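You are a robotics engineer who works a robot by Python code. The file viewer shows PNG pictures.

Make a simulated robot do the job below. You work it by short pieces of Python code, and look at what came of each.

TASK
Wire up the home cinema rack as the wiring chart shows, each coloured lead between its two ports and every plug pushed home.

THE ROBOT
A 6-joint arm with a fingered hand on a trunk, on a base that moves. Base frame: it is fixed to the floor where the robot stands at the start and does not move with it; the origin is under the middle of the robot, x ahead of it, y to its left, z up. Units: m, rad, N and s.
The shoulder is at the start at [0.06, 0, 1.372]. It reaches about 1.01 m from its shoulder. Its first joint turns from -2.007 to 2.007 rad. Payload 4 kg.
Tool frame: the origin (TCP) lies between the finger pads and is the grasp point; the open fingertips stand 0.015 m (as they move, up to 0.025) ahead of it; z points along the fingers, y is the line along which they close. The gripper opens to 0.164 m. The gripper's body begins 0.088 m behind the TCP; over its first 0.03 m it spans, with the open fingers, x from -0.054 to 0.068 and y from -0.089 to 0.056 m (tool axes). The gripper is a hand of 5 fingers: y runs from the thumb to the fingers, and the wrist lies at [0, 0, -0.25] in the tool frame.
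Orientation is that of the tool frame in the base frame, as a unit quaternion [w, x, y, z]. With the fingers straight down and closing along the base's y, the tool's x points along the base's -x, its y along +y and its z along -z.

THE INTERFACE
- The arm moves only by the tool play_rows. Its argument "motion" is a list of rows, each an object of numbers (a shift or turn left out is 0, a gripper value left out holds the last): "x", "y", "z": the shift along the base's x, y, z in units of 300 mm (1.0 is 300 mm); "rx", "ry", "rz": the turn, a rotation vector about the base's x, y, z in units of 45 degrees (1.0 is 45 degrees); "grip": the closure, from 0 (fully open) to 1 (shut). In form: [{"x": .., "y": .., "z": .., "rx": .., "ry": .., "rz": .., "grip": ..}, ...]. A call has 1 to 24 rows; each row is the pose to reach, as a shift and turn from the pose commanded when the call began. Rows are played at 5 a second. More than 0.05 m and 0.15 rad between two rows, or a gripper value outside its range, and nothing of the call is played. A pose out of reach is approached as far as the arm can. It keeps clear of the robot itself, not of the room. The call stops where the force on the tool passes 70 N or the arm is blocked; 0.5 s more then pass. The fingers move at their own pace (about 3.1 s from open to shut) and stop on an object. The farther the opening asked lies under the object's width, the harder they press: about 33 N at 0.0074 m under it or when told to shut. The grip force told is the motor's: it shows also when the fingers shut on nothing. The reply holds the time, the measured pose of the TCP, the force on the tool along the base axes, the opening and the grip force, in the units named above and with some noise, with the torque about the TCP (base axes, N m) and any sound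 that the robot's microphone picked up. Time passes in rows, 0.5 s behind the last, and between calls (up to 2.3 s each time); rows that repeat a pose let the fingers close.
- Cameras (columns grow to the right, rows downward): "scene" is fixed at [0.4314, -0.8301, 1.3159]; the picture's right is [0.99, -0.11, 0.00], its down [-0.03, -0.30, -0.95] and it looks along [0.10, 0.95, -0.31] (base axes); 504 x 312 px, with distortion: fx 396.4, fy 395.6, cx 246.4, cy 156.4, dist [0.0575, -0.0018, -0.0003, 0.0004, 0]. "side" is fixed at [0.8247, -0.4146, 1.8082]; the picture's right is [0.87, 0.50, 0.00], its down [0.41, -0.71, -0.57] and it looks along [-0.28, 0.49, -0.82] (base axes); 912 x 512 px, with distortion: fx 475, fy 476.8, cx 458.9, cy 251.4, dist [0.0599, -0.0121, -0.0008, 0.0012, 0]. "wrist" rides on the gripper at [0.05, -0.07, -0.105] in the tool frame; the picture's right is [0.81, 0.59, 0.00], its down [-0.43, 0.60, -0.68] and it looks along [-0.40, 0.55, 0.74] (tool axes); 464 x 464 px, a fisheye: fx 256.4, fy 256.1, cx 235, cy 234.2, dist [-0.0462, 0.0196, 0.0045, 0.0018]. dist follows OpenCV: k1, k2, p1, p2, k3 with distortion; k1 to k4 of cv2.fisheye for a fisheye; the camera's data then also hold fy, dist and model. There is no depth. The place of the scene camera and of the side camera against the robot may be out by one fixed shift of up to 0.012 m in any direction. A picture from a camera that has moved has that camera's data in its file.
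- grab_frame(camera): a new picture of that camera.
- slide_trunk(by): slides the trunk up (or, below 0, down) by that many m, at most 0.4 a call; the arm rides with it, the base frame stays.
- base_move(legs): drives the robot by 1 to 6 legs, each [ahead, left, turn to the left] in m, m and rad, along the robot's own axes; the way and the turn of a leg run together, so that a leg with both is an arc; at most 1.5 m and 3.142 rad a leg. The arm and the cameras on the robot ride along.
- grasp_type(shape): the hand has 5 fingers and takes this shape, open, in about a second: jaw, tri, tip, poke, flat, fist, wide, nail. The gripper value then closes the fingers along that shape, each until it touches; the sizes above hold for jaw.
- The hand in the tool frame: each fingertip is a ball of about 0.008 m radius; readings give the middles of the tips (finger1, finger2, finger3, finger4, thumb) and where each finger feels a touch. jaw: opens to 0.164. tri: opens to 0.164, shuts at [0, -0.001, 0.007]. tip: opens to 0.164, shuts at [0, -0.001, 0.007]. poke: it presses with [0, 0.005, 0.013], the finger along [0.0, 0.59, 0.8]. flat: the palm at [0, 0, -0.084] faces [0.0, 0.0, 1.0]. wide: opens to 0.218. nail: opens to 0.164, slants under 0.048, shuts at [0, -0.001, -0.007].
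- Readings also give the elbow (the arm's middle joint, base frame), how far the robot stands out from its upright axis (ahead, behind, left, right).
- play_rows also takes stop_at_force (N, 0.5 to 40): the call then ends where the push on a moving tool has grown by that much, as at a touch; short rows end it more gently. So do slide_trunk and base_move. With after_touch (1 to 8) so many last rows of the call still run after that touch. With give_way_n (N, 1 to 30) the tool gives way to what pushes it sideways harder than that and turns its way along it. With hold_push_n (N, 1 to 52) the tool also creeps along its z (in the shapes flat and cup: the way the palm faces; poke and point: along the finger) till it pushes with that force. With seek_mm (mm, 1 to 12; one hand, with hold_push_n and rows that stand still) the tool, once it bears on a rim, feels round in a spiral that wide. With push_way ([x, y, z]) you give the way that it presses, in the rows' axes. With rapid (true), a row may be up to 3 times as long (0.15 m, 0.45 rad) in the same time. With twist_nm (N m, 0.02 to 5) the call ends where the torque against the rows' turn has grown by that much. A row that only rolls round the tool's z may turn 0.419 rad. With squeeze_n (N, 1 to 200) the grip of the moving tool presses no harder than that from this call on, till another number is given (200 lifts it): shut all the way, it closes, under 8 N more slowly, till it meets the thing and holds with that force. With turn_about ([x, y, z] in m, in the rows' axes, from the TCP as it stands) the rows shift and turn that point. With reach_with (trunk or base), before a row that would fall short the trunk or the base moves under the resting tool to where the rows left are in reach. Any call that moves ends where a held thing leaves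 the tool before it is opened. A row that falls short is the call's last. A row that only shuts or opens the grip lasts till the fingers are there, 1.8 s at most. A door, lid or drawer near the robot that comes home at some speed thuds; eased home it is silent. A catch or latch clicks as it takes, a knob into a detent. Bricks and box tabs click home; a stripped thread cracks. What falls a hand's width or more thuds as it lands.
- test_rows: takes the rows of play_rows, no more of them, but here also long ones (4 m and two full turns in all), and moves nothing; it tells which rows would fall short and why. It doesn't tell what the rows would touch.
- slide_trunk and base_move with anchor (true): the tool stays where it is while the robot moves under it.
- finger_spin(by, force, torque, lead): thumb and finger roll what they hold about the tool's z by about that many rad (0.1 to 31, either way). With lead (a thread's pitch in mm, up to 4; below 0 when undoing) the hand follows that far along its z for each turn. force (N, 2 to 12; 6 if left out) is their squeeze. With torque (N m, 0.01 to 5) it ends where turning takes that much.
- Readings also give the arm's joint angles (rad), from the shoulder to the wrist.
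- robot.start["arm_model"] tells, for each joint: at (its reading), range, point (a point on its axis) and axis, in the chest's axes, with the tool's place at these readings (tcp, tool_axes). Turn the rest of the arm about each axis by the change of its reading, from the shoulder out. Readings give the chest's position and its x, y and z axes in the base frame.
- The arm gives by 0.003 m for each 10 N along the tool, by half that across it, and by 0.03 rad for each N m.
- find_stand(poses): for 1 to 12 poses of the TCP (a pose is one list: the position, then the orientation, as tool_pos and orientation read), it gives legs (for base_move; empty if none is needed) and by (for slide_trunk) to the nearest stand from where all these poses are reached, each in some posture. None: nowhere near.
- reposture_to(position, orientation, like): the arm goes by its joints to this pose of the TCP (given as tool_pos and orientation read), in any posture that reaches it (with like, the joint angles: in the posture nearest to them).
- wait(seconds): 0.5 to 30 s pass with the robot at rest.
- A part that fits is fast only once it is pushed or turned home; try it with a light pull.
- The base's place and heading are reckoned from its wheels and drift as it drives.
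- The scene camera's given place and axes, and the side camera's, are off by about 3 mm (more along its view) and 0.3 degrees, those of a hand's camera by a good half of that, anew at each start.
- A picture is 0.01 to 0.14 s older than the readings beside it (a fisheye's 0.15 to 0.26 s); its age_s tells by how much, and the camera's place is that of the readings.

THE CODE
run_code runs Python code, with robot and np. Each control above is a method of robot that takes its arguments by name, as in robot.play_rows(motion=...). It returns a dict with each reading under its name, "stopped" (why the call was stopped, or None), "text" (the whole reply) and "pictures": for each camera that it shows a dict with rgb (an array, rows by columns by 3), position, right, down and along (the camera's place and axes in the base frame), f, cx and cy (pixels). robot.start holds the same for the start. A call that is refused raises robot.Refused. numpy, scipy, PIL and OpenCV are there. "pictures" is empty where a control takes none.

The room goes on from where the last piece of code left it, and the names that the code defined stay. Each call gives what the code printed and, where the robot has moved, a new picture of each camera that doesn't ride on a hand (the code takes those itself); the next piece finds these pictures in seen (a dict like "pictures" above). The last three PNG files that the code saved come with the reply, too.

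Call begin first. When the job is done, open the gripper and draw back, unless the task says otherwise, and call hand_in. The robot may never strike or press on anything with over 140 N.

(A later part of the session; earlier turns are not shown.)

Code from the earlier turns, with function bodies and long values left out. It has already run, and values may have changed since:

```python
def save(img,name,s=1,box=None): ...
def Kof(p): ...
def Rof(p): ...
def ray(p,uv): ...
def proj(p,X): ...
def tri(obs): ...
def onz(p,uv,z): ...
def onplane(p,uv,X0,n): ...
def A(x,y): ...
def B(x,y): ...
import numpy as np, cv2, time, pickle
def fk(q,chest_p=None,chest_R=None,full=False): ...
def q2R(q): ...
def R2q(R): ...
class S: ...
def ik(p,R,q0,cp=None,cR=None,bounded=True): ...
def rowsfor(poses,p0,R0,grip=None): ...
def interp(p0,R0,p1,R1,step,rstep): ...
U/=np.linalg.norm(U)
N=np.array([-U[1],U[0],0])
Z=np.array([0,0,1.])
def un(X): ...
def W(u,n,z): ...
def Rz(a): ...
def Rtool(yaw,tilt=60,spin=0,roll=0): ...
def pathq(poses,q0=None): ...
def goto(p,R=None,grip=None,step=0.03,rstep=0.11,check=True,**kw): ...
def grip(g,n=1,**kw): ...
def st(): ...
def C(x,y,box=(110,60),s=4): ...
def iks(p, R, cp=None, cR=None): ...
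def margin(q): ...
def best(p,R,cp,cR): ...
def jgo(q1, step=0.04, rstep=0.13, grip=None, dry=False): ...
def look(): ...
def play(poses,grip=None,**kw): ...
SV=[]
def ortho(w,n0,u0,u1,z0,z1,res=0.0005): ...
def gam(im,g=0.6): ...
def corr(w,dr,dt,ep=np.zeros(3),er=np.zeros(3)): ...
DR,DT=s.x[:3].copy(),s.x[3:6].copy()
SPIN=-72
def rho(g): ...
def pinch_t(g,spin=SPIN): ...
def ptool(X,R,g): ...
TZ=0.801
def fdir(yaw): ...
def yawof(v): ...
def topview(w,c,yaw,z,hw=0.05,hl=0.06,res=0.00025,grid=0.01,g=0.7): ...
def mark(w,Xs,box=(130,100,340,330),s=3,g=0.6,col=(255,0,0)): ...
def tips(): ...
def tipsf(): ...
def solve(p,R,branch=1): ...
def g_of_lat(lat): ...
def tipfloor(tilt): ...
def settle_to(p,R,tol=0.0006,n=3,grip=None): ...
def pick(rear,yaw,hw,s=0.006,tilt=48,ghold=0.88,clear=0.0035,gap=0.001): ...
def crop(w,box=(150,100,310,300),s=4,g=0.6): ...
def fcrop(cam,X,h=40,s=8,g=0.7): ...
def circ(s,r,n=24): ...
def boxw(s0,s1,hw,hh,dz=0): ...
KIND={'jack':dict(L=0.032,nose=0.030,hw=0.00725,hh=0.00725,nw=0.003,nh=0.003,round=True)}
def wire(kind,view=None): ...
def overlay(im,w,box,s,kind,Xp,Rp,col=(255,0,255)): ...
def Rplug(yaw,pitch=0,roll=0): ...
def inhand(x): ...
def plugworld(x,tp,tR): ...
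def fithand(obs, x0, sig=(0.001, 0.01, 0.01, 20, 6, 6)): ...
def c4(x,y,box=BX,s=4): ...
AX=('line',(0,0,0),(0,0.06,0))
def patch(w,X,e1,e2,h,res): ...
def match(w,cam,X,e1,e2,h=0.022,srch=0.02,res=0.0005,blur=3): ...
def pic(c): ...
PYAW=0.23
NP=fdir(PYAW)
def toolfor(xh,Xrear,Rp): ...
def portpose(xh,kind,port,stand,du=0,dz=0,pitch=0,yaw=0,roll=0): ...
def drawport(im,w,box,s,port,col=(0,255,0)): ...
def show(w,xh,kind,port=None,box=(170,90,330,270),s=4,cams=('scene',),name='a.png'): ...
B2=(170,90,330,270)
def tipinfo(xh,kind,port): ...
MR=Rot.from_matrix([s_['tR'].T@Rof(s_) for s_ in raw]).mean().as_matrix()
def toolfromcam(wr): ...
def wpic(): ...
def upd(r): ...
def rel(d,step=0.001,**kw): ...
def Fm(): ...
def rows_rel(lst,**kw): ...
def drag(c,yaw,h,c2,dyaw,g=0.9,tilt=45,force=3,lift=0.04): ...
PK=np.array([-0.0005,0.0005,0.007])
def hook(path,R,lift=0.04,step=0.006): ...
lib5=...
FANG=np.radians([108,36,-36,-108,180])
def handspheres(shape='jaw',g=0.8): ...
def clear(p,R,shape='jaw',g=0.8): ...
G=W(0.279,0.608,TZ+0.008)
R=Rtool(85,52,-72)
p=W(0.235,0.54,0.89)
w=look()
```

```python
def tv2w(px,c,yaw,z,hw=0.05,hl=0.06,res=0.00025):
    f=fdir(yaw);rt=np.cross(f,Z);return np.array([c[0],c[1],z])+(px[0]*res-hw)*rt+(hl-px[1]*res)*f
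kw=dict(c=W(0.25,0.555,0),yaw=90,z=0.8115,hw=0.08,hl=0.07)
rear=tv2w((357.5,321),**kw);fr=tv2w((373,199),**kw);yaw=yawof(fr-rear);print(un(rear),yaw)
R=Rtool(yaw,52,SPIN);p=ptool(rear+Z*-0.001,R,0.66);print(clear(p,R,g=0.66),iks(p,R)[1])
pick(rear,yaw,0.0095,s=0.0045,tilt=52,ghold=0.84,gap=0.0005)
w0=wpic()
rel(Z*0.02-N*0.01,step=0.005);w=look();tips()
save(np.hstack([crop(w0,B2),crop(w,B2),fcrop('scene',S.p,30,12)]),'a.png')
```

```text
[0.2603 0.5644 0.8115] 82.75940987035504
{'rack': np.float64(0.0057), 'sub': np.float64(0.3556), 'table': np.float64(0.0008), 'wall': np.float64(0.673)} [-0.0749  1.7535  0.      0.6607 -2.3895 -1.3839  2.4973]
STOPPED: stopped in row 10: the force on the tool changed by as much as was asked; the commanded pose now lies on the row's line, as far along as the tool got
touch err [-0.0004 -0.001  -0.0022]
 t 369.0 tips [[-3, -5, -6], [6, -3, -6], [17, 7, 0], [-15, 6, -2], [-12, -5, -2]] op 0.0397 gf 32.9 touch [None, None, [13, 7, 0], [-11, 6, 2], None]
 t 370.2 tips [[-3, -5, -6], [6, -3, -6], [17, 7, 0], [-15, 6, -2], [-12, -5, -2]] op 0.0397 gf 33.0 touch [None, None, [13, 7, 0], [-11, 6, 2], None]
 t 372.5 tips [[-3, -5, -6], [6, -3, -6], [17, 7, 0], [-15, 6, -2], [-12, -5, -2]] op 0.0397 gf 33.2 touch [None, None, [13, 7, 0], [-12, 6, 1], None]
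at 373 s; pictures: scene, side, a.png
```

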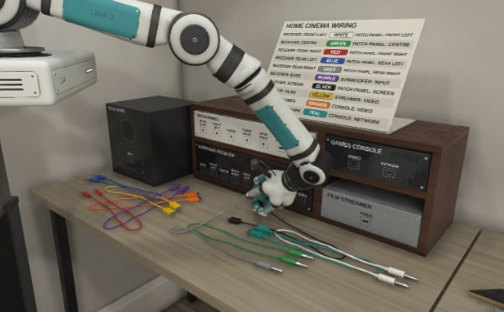

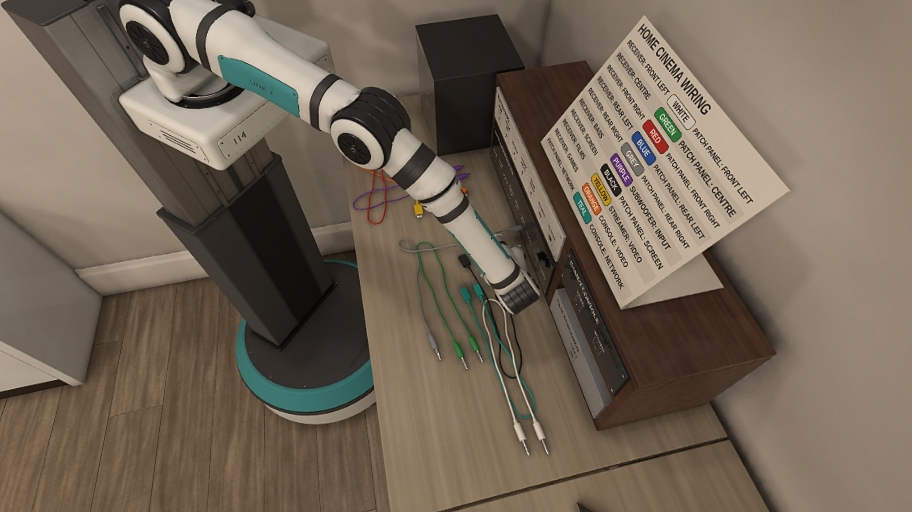

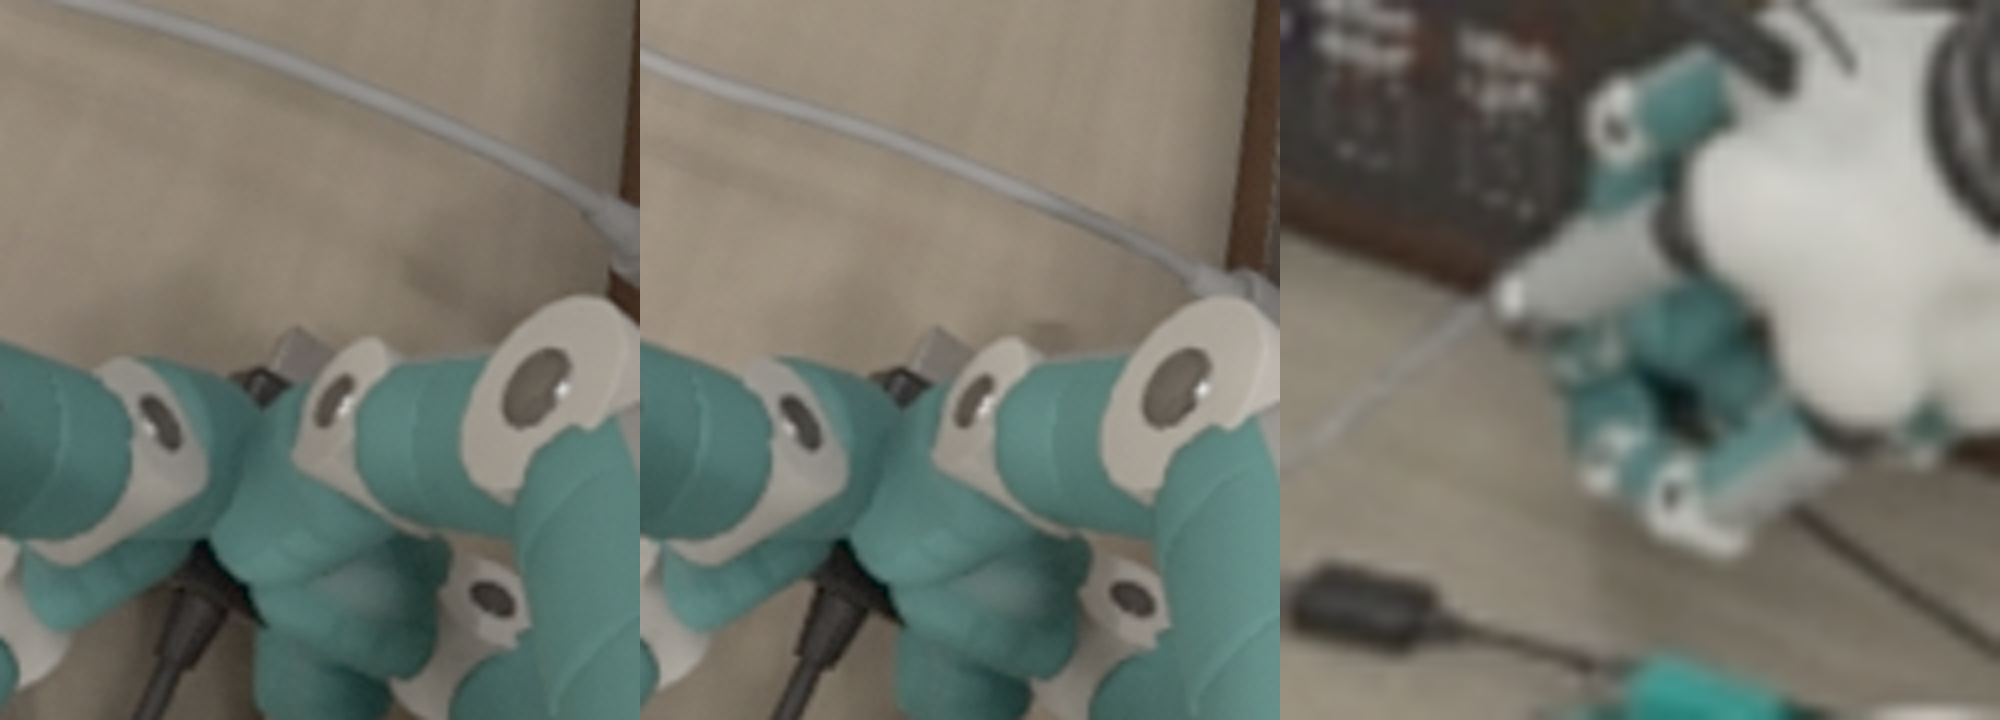

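```python
KIND['hdmi']['hh']=0.0055
def kp(kind):
    k=KIND[kind];L=k['L'];T=L+k['nose']
    return dict(nTL=(-k['nw'],T,k['nh']),nBL=(-k['nw'],T,-k['nh']),nTR=(k['nw'],T,k['nh']),bTL=(-k['hw'],L,k['hh']),bBL=(-k['hw'],L,-k['hh']),rTL=(-k['hw'],0,k['hh']),rBL=(-k['hw'],0,-k['hh']),boot=(0,-0.01,0),tip=(0,T,0),
      nfront=('line',(-k['nw'],T,k['nh']),(k['nw'],T,k['nh'])),nleft=('line',(-k['nw'],L,k['nh']),(-k['nw'],T,k['nh'])),
      rbot=('line',(-k['hw'],0,-k['hh']),(k['hw'],0,-k['hh'])),rtop=('line',(-k['hw'],0,k['hh']),(k['hw'],0,k['hh'])),ax=AX)
K_=kp('hdmi')
xh=fithand([(w,K_['nTL'],c4(297,327,B2),0.5),(w,K_['bTL'],c4(262,372,B2),0.7),(w,K_['boot'],c4(175,660,B2),0.7),(w,K_['nfront'],c4(335,352,B2),0.5),(w,K_['rbot'],c4(262,622,B2),0.7)],[0.001,0.014,-0.002,48,0,0],sig=(0.001,0.01,0.01,15,5,4))
goto(W(0.24,0.53,0.88),Rtool(45,50,SPIN),step=0.015,rstep=0.07)
p,R=portpose(xh,'hdmi','R_SCR',0.05,dz=0.01);goto(p,R,step=0.015,rstep=0.07)
p,R=portpose(xh,'hdmi','R_SCR',0.015);print(clear(p,R,'curl'));goto(p,R,step=0.012);w=look();tips()
B5=(200,150,280,270)
show(w,xh,'hdmi','R_SCR',box=B5,s=7,cams=('scene','side'))
```

```text
fit [ 1.4 15.1 -0.9] [39.8  0.7  0.9] sd [0.4 0.6 0.9 2.1 0.9 3.1] res [-0.   0.  -0.1 -0.   0.  -0.2  0.2 -0.4  0.4  0.1  0.1 -0.5  0.1  0.2]
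{'rack': np.float64(0.0146), 'sub': np.float64(0.2966), 'table': np.float64(0.0353), 'wall': np.float64(0.614)}
 t 382.6 tips [[-2, -5, -6], [6, -3, -6], [18, 7, 0], [-14, 7, -1], [-12, -5, -2]] op 0.04 gf 33.3 touch [None, None, [13, 5, 0], [-10, 5, 2], None]
at 383 s; pictures: scene, side, a.png
```

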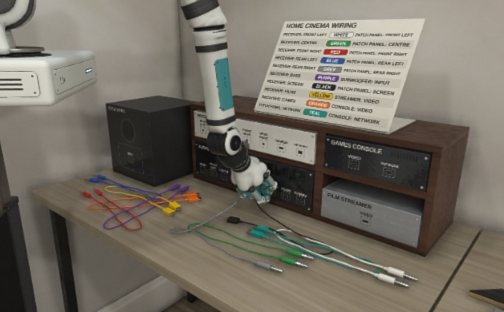

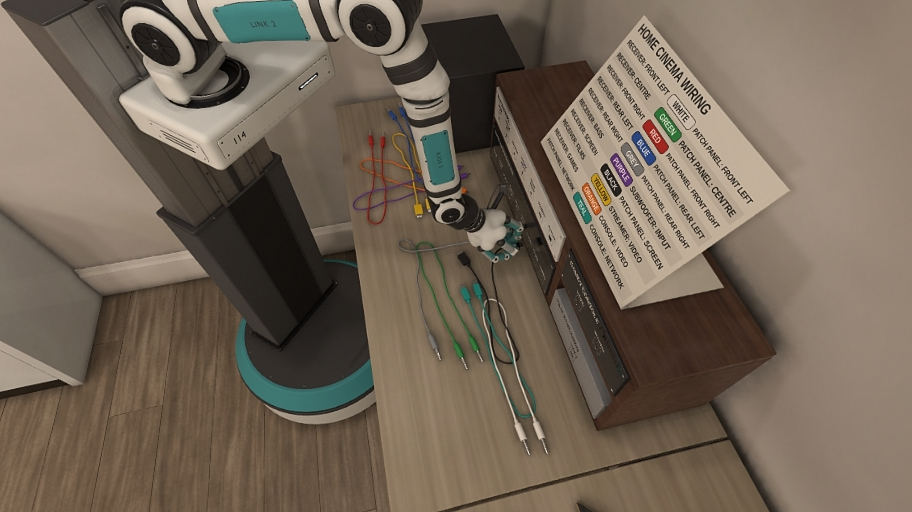

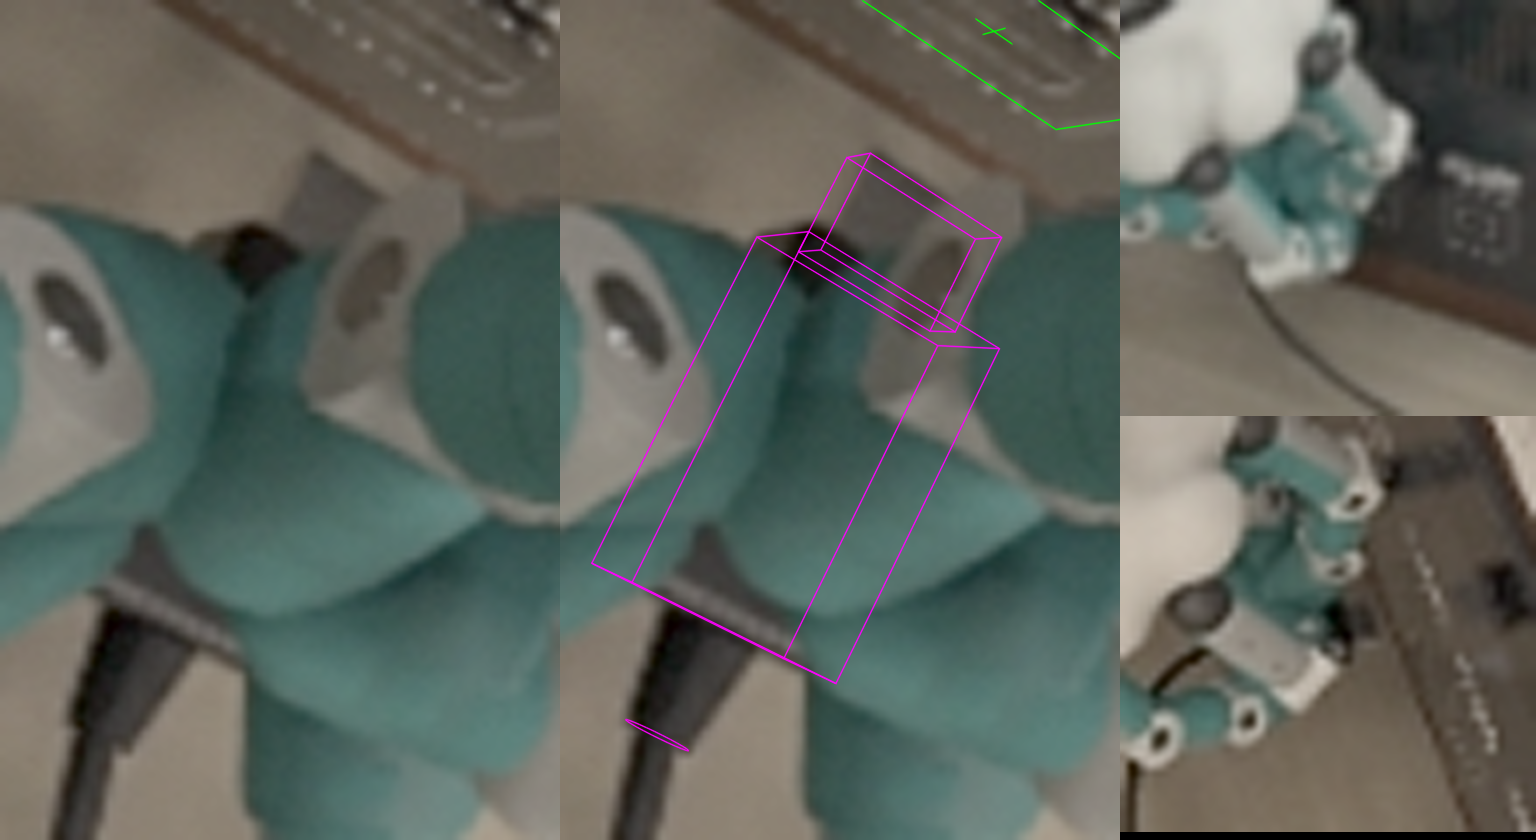

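```python
p,R=portpose(xh,'hdmi','R_SCR',0.06,dz=0.03);goto(p,R,step=0.015)
ims=[]
for i in [9,10,16,15]:
    im=gam(ortho(corr(SV[i],DR,DT),0.648,0.37,0.57,0.86,1.0),0.55)
    for z in np.arange(0.86,1.0,0.01): cv2.line(im,(0,int((1.0-z)/0.0005)),(12 if round(z*100)%5 else 30,int((1.0-z)/0.0005)),(0,255,255),1)
    ims.append(im)
save(np.hstack(ims),'a.png')
print([un(SV[i]['position']) for i in [9,10,16,15]])
print(iks(W(0.47,0.625,0.92),Rtool(0,72,SPIN))[1])
```

```text
[array([0.4806, 0.5177, 1.0296]), array([0.4985, 0.5185, 1.129 ]), array([0.5214, 0.414 , 0.9282]), array([0.5198, 0.4139, 1.0297])]
[ 0.1444  1.5102  0.      1.2275 -1.0526 -1.0287  2.2521]
at 387 s; pictures: scene, side, a.png
```

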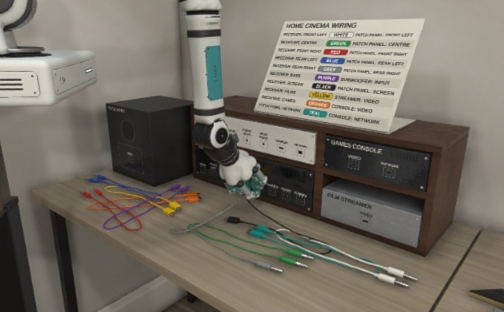

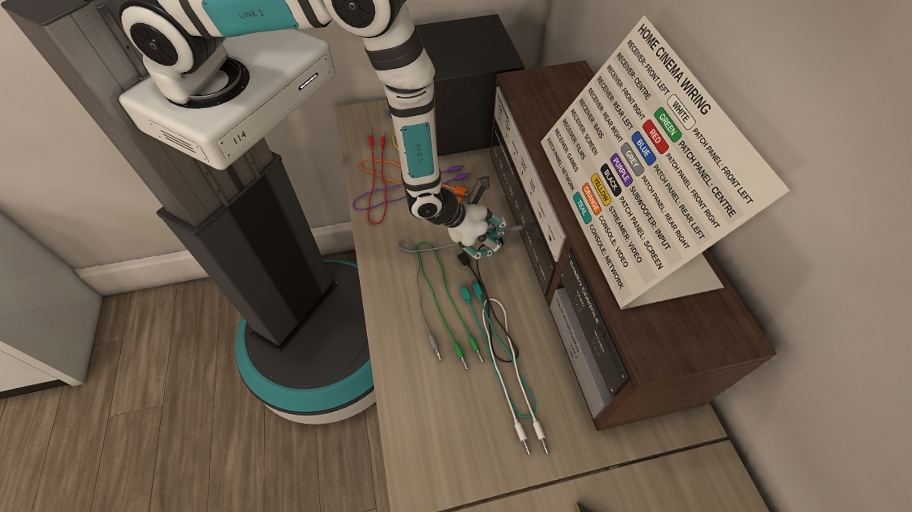

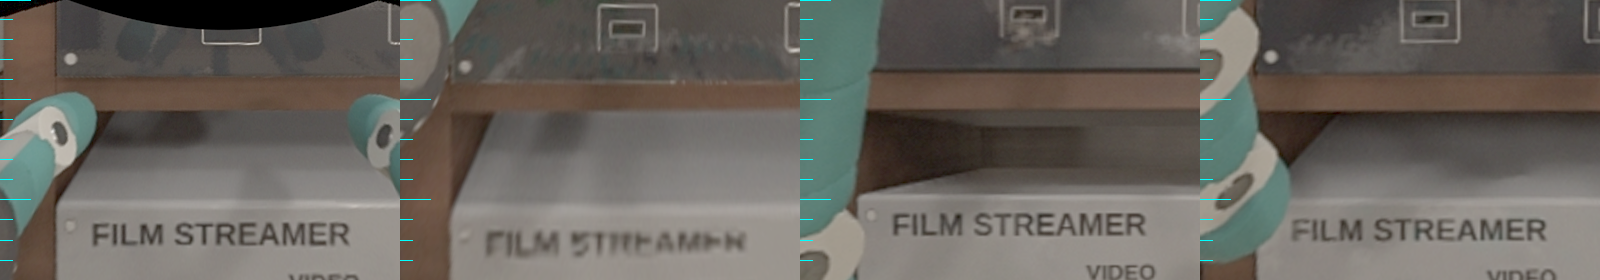

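```python
def pivot_pose(xh,kind,theta,n,z,u=0.45):
    k=KIND[kind];X,Ri=inhand(xh);R=Rtool(PYAW,theta,SPIN)
    e=X+Ri@np.array([0,k['L']+k['nose'],k['nh']]);return W(u,n,z)-R@e,R
p,R=pivot_pose(xh,'hdmi',74,0.62,0.934);goto(p,R,step=0.02,rstep=0.08)
p,R=pivot_pose(xh,'hdmi',74,0.656,0.936);print(clear(p,R,'curl'))
r=goto(p,R,step=0.003,stop_at_force=2,check=False);w0=look();print(Fm())
ws=[w0]
for k in range(5):
    rel(Z*0.004,step=0.002);w=look();print(k,un(S.p-p),Fm(),S.r['moment']);ws.append(w)
    if np.linalg.norm(Fm())>10: break
tips()
save(np.hstack([crop(x,(190,140,290,290),3) for x in ws]),'a.png')
```

```text
{'rack': np.float64(0.0007), 'sub': np.float64(0.5181), 'table': np.float64(0.0827), 'wall': np.float64(0.835)}
[-0.337  -0.0815 -0.25  ]
0 [ 0.0024 -0.      0.003 ] [ 0.3296 -0.131  -0.49  ] [0.02, -0.02, -0.02]
1 [0.0017 0.0007 0.0065] [-0.186   0.0648 -0.42  ] [0.01, -0.01, -0.01]
2 [ 0.0014 -0.0002  0.0108] [0.2796 0.3273 0.31  ] [-0.01, -0.04, 0.0]
3 [ 0.0028 -0.0005  0.0155] [-0.2441 -0.3332 -0.89  ] [-0.04, 0.04, 0.01]
4 [ 0.0026 -0.0018  0.0196] [-0.5067 -0.3062 -1.42  ] [-0.05, 0.04, 0.0]
 t 404.1 tips [[-2, -3, -6], [6, 1, -3], [18, 6, 1], [-12, 6, 1], [-12, -4, 1]] op 0.0324 gf 27.5 touch [None, None, [14, 6, 1], None, None]
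at 404 s; pictures: scene, side, a.png
```

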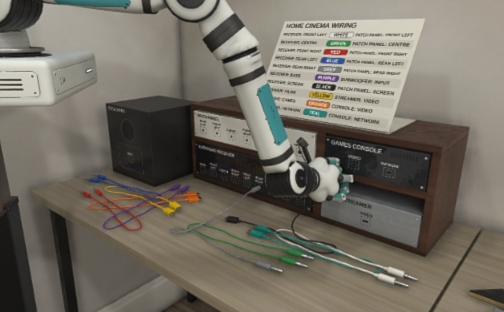

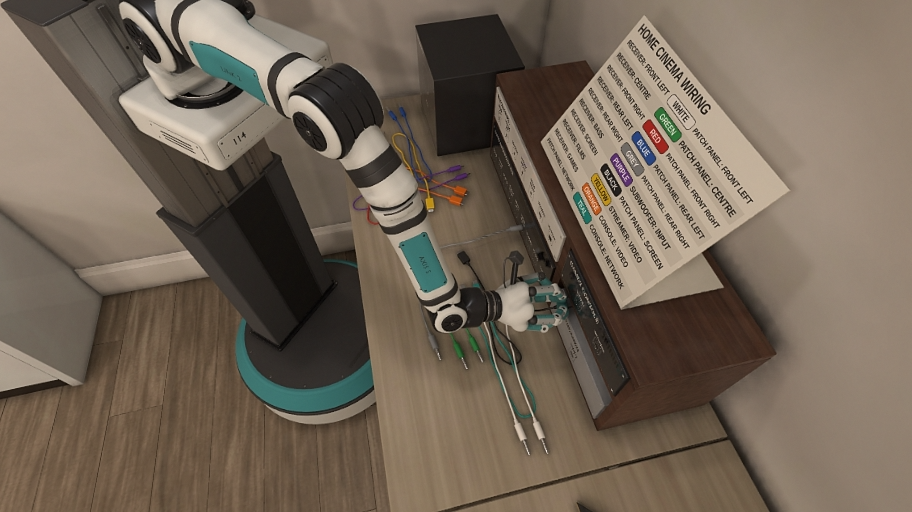

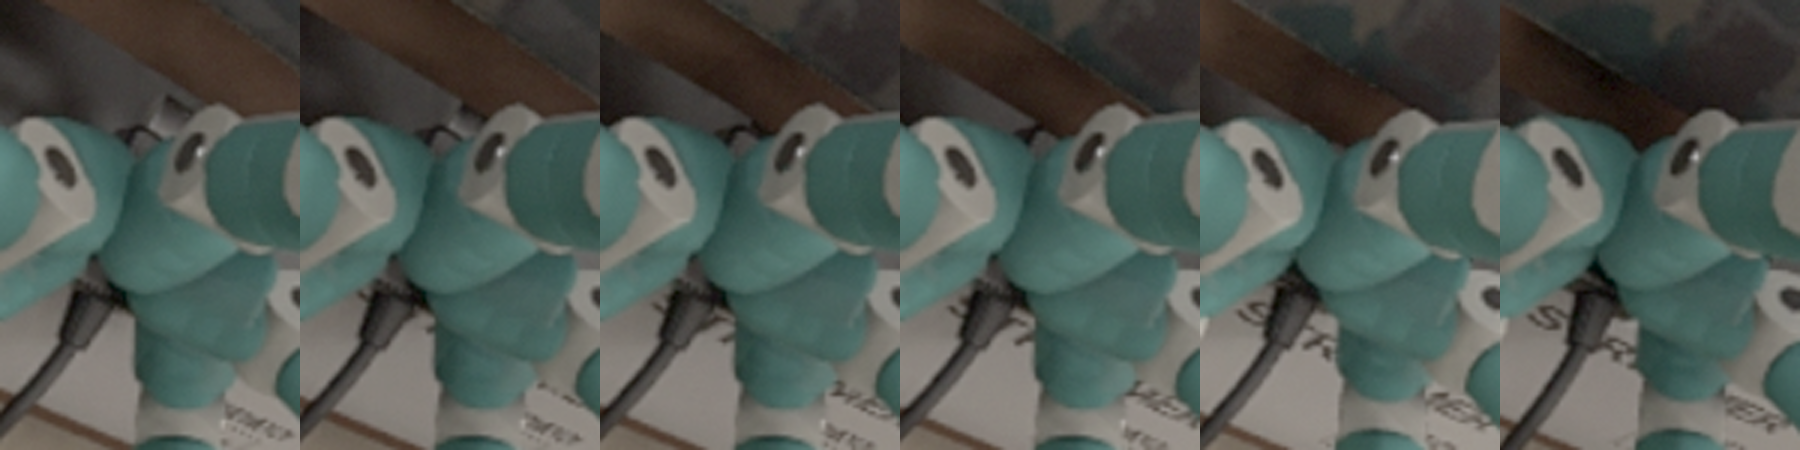

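```python
rel(-Z*0.004,step=0.002);rel(-NP*0.04,step=0.005)
goto(W(0.42,0.56,0.9),Rtool(0,65,SPIN),step=0.015);w=look();tips()
show(w,xh,'hdmi',None,box=B5,s=7,cams=('scene','side'))
```

```text
t 411.1 tips [[-2, -3, -6], [6, 1, -3], [18, 6, 1], [-13, 6, 1], [-12, -4, 1]] op 0.0322 gf 27.1 touch [None, None, [14, 7, 2], None, None]
at 412 s; pictures: scene, side, a.png
```

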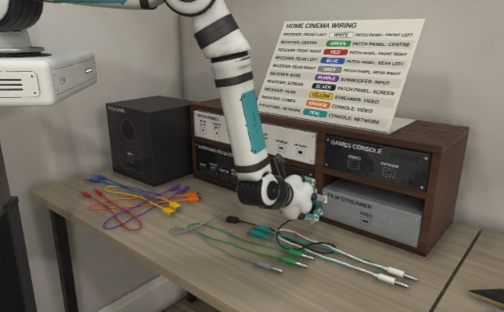

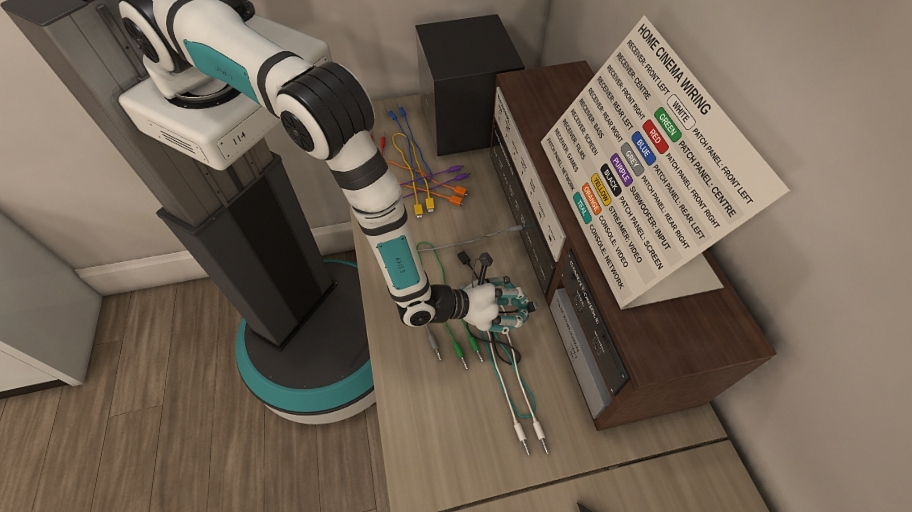

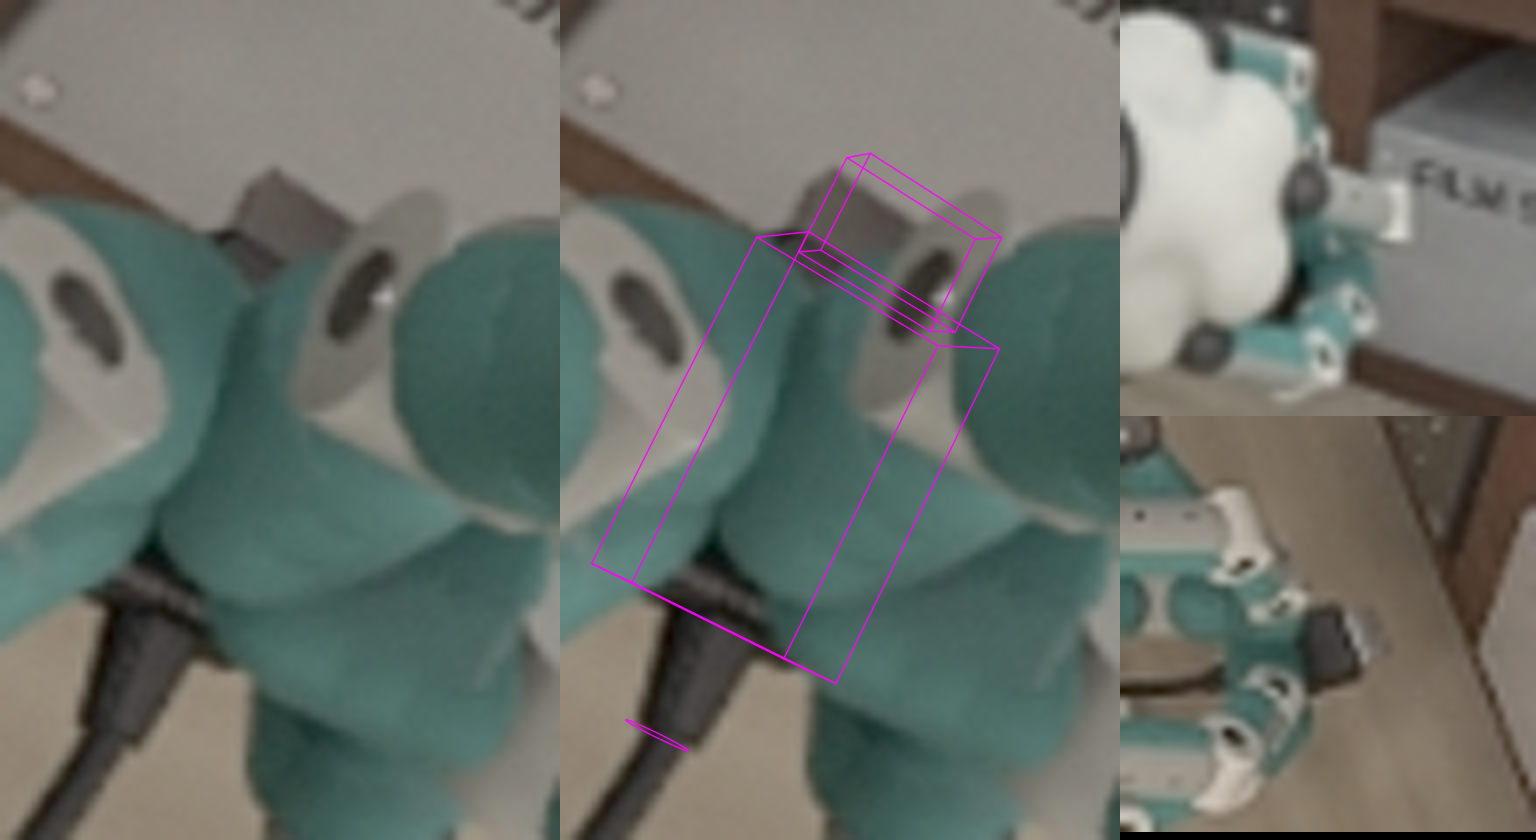

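```python
def c7(x,y): return c4(x,y,B5,7)
xh=fithand([(w,K_['nTL'],c7(274,168),0.4),(w,K_['nfront'],c7(352,229),0.4),(w,K_['bTL'],c7(226,231),0.7),(w,K_['boot'],c7(113,738),0.5),(w,K_['rtop'],c7(155,585),0.7),(w,K_['rbot'],c7(228,665),0.7),(w,K_['rbot'],c7(92,598),0.7)],[0.0025,0.011,-0.003,60,0,0],sig=(0.001,0.01,0.01,15,5,4))
def show(w,xh,kind,port=None,box=B5,s=7,cams=('side',),name='a.png',g=0.6):
    a=crop(w,box,s,g);b=overlay(a,w,box,s,kind,*plugworld(xh,w['tp'],w['tR']))
    if port: b=drawport(b,w,box,s,port)
    ims=[a,b];H=a.shape[0];X,R=plugworld(xh,S.p,S.R)
    for c in cams:
        h=H//40;im=fcrop(c,X+R[:,1]*0.025,h,10);f=np.vstack([im,overlay(im,S.fc[0],S.fc[1],10,kind,X,R)])
        ims.append(cv2.copyMakeBorder(f,0,max(0,H-f.shape[0]),0,0,cv2.BORDER_CONSTANT)[:H])
    save(np.hstack(ims),name)
p,R=portpose(xh,'hdmi','R_SCR',0.05,dz=0.02);goto(p,R,step=0.015,rstep=0.07)
p,R=portpose(xh,'hdmi','R_SCR',0.008);print(clear(p,R,'curl'));goto(p,R,step=0.012);w=look();tips();tipinfo(xh,'hdmi','R_SCR')
show(w,xh,'hdmi','R_SCR',box=(200,140,280,260))
```

```text
fit [ 2.1 14.9 -0.1] [55.  -0.2  2.1] sd [0.5 0.9 1.1 1.3 0.8 2.7] res [-0.8  0.9  1.4  0.7 -0.2  0.9 -1.8 -1.2 -1.7 -0.8 -0.4  0.4  0.3 -0.3 -0.   0.5]
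{'rack': np.float64(0.0201), 'sub': np.float64(0.293), 'table': np.float64(0.0316), 'wall': np.float64(0.61)}
 t 418.6 tips [[0, -21, 6], [20, -6, 8], [13, 17, 6], [-12, 18, 6], [-20, -7, 6]] op 0.0266 gf 0.1 touch None
tip rel port (u,n,z) mm [-1.  -6.7  2. ]
at 419 s; pictures: scene, side, a.png
```

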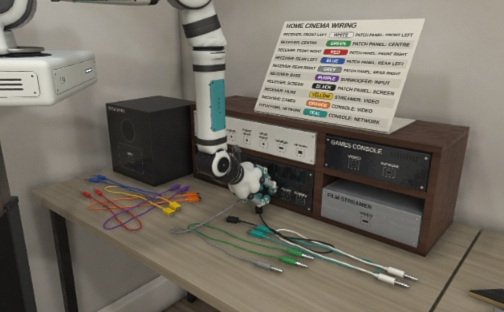

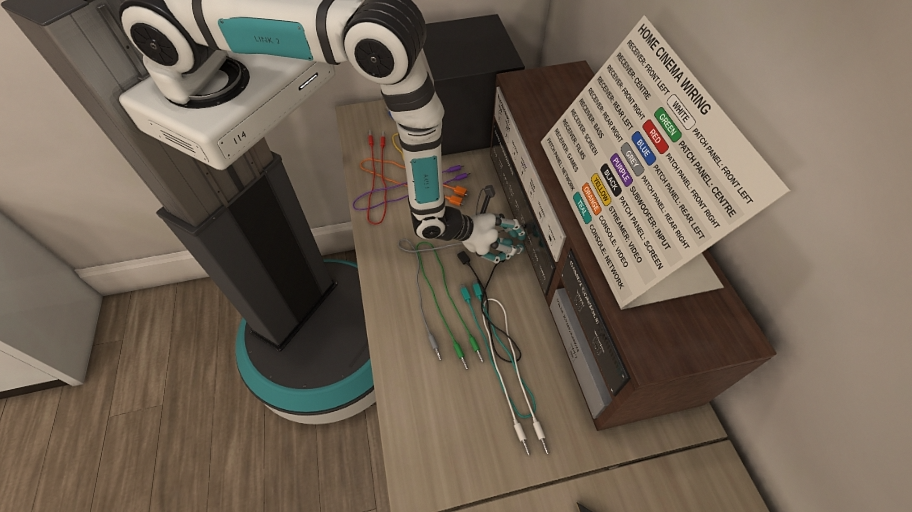

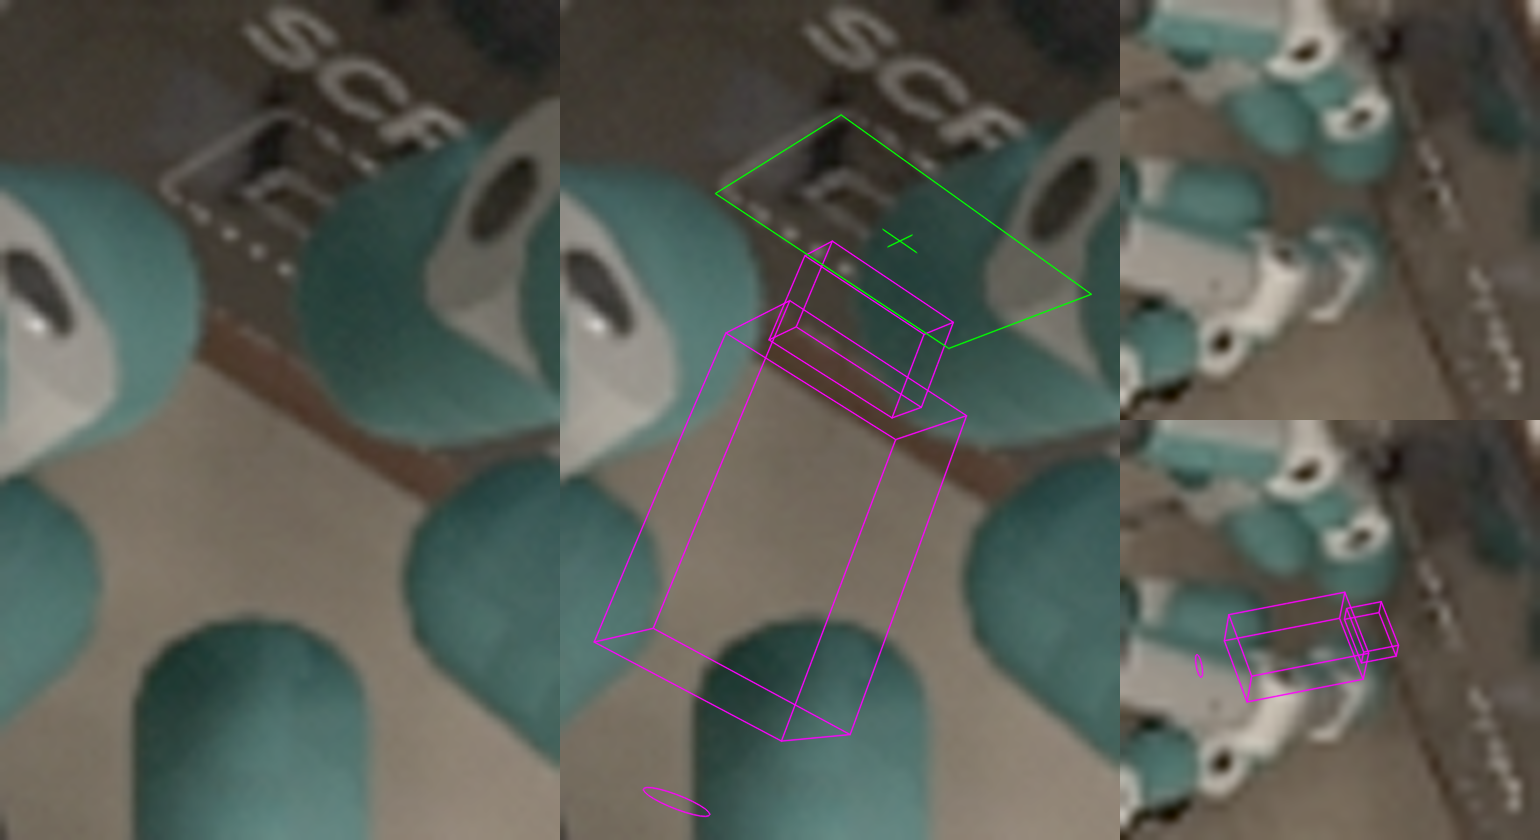

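```python
rows_rel([(-NP*0.02+Z*0.01,None),(-NP*0.04+Z*0.02,None)])
goto(W(0.27,0.53,0.91),Rtool(0,40,SPIN),grip=0.2);grip(0.2,2);w=look()
save(np.hstack([topview(w,W(0.28,0.55,0),0,0.811,hw=0.1,hl=0.09,res=0.0003),cv2.resize(gam(w['rgb'],0.7),(600,600))]),'a.png')
```

```text
at 422 s; pictures: scene, side, a.png
```

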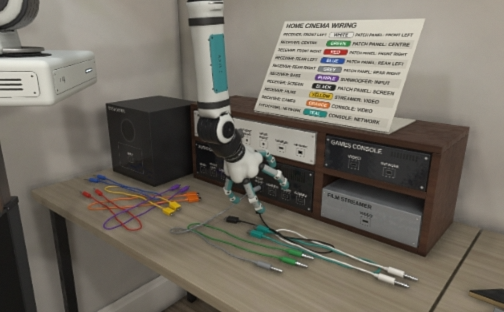

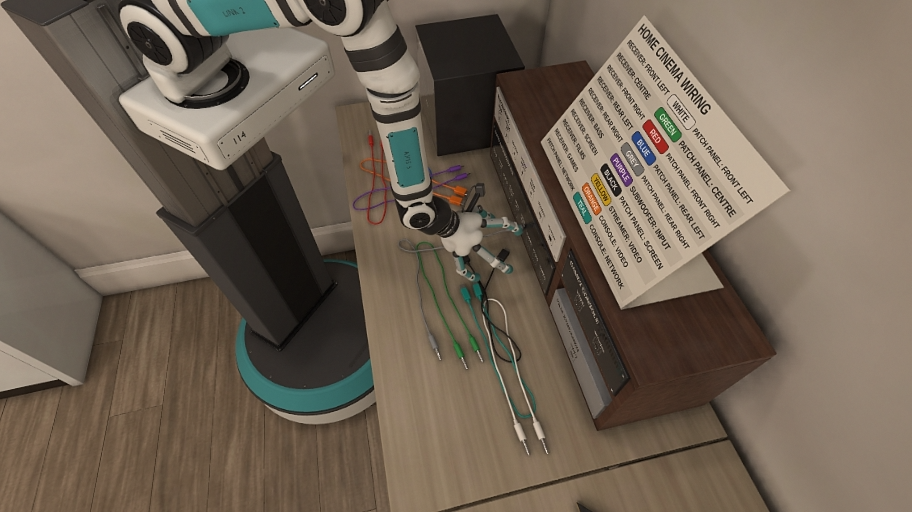

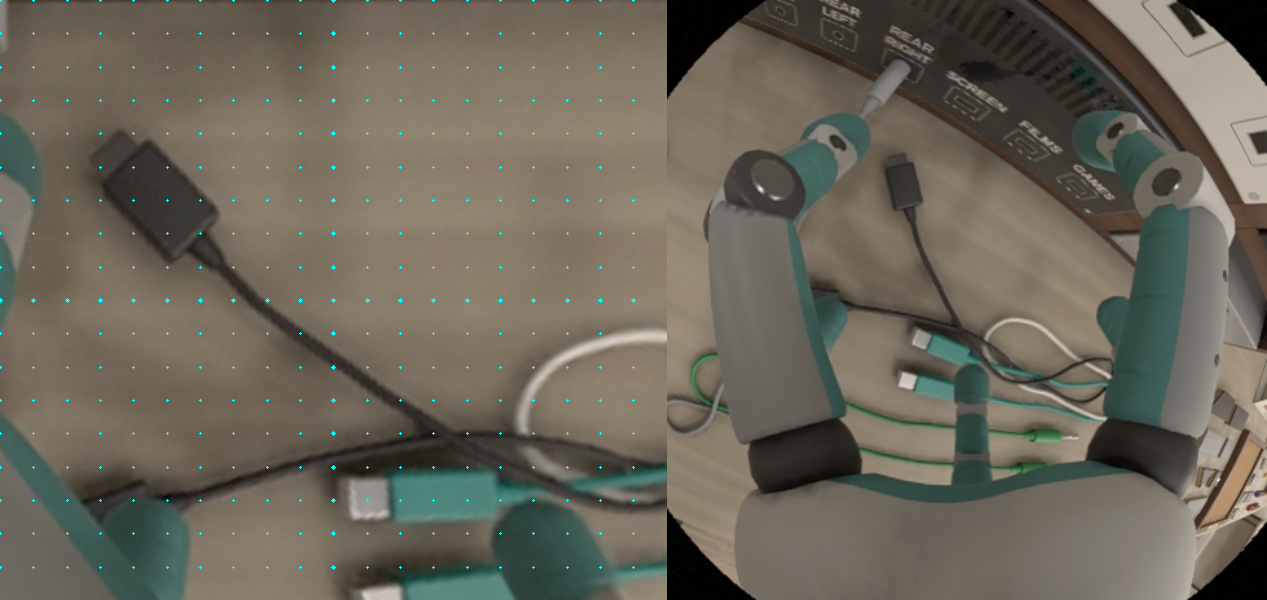

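```python
def pick(rear,yaw,hw,s=0.006,tilt=48,ghold=0.88,clear_=0.0035,gap=0.001,pre=0.002,verbose=True):
    R=Rtool(yaw,tilt,SPIN);f=fdir(yaw);G=rear+f*s;G[2]=tipfloor(tilt)
    g0=g_of_lat(hw+0.008+clear_);g1=g_of_lat(hw+0.0078)
    c=clear(ptool(G,R,g0),R,g=g0);q=iks(ptool(G,R,g0),R)[1];print({k:float(v) for k,v in c.items()},'margin',round(margin(q),2))
    assert min(c['rack'],c['sub'],c['wall'])>0.002
    goto(ptool(G+Z*0.03,R,g0),R,grip=g0);grip(g0,2)
    goto(ptool(G+Z*0.007,R,g0),R,step=0.006)
    r=goto(ptool(G-Z*0.004,R,g0),R,step=0.001,stop_at_force=1.5,check=False)
    e=S.p+S.R@pinch_t(g0)-G;print('touch err',np.round(np.array([e@np.cross(f,Z),e@f,e[2]])*1000,1),r.get('touch') is not None)
    S.wpre=S.w
    if e[2]>0.003:
        print('LANDED HIGH');return False
    e[2]=0;e*=0.6
    lst=[(Z*gap-e,g0)]*2
    for g in np.linspace(g0,g1,3)[1:]: lst.append((Z*gap-e-R@(pinch_t(g)-pinch_t(g0)),g))
    d=lst[-1][0];lst+=[(d,g1),(d-Z*(gap+pre),g1),(d-Z*(gap+pre),g1),(d-Z*(gap+pre),g1)]
    d=lst[-1][0]
    for g in np.arange(g1+0.025,ghold,0.03): lst.append((d,g))
    lst+=[(d,ghold)]*2
    rows_rel(lst);look();tips()
    return S.r['grip_force']>20
kw=dict(c=W(0.28,0.55,0),yaw=0,z=0.811,hw=0.1,hl=0.09,res=0.0003)
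rear=tv2w((195.5,233),**kw);fr=tv2w((127,163.5),**kw);yaw=yawof(fr-rear);print(un(rear),yaw)
pick(rear,yaw,0.0095,s=0.005,tilt=50,ghold=0.87)
rel(Z*0.012,step=0.004);w=look();tips()
B6=(190,150,280,270)
a=crop(S.wpre,B6,7);a=overlay(a,S.wpre,B6,7,'hdmi',np.array([rear[0],rear[1],TZ+0.0055]),Rplug(yaw))
save(np.hstack([a,crop(w,B5,7)]),'a.png')
```

```text
[0.2387 0.5701 0.811 ] 44.58482045885522
{'rack': 0.0119, 'sub': 0.3233, 'table': 0.001, 'wall': 0.64} margin 0.54
STOPPED: stopped in row 11: the force on the tool changed by as much as was asked; the commanded pose now lies on the row's line, as far along as the tool got
touch err [ 0.5 -0.7 -1.7] True
 t 432.7 tips [[0, 10, -14], [3, -6, -4], [14, 1, 0], [-13, 7, 4], [-6, -2, -2]] op 0.0259 gf 22.1 touch [None, None, None, [-10, 6, 6], None]
STOPPED: stopped in row 1: the held thing left the tool; the commanded pose is now the measured one
 t 433.9 tips [[-1, -10, 2], [10, -4, 3], [14, 8, 4], [-15, 13, 5], [-13, -4, 3]] op 0.024 gf 18.8 touch [None, None, [9, 7, 7], [-12, 14, 14], None]
at 434 s; pictures: scene, side, a.png
```

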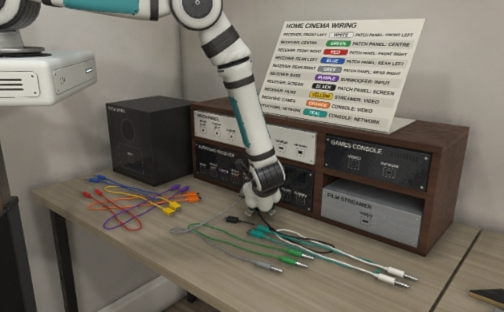

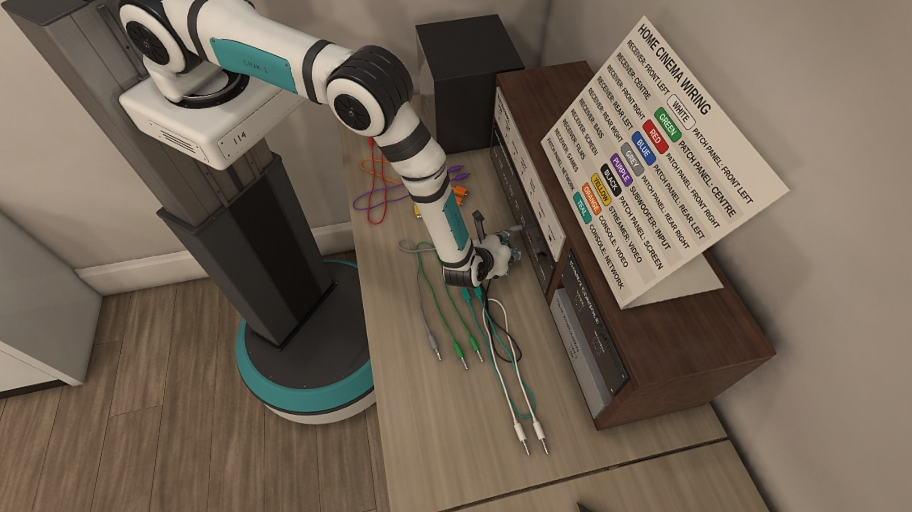

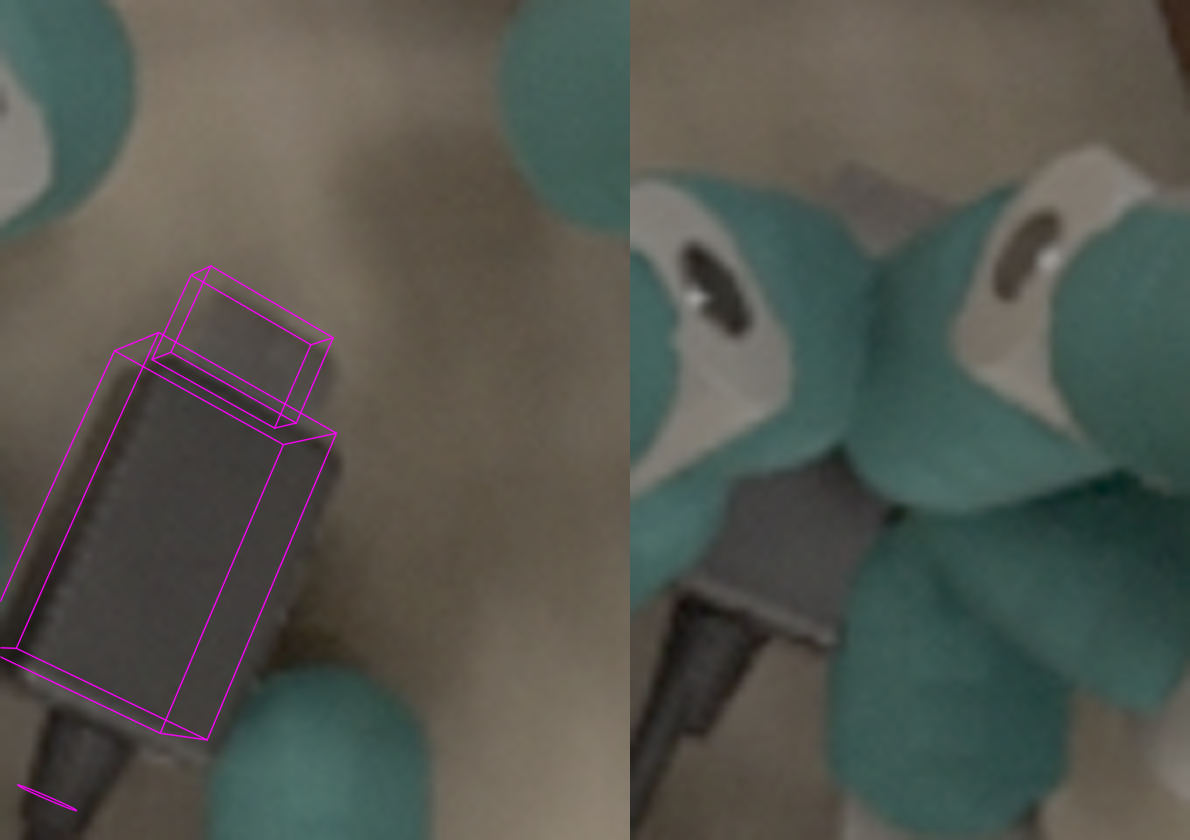

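```python
for i in range(6): upd(robot.wait(seconds=1.0));tips()
w1_=wpic()
rel(Z*0.012,step=0.004);w=look();tips()
save(np.hstack([crop(w1_,B5,5),crop(w,B5,5)]),'a.png')
```

```text
t 435.1 tips [[-2, -8, 1], [9, -4, 3], [13, 7, 4], [-15, 9, 5], [-13, -4, 2]] op 0.0238 gf 11.4 touch [None, None, None, [-12, 9, 11], None]
 t 436.1 tips [[0, -18, 6], [16, -6, 7], [16, 14, 7], [-14, 13, 7], [-19, -6, 7]] op 0.0215 gf 0.0 touch [None, None, [9, 14, 8], [-10, 17, 13], None]
 t 437.3 tips [[0, -19, 7], [18, -6, 7], [15, 16, 8], [-14, 15, 6], [-19, -6, 7]] op 0.0221 gf 0.0 touch [None, None, [9, 16, 11], [-11, 17, 13], None]
 t 438.3 tips [[0, -19, 7], [18, -6, 7], [15, 16, 8], [-15, 15, 7], [-19, -6, 7]] op 0.0221 gf 0.0 touch [None, None, [10, 17, 12], [-11, 18, 13], None]
 t 439.3 tips [[0, -19, 7], [18, -6, 7], [15, 16, 8], [-14, 16, 8], [-19, -6, 7]] op 0.0218 gf 0.1 touch [None, None, [9, 16, 14], [-11, 17, 13], None]
 t 440.3 tips [[0, -19, 7], [18, -6, 7], [14, 15, 7], [-14, 15, 7], [-19, -6, 7]] op 0.0219 gf 0.0 touch [None, None, [9, 17, 14], [-12, 17, 14], None]
 t 441.9 tips [[0, -19, 7], [18, -6, 7], [11, 16, 7], [-10, 15, 8], [-19, -6, 7]] op 0.0215 gf 0.0 touch None
at 442 s; pictures: scene, side, a.png
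```

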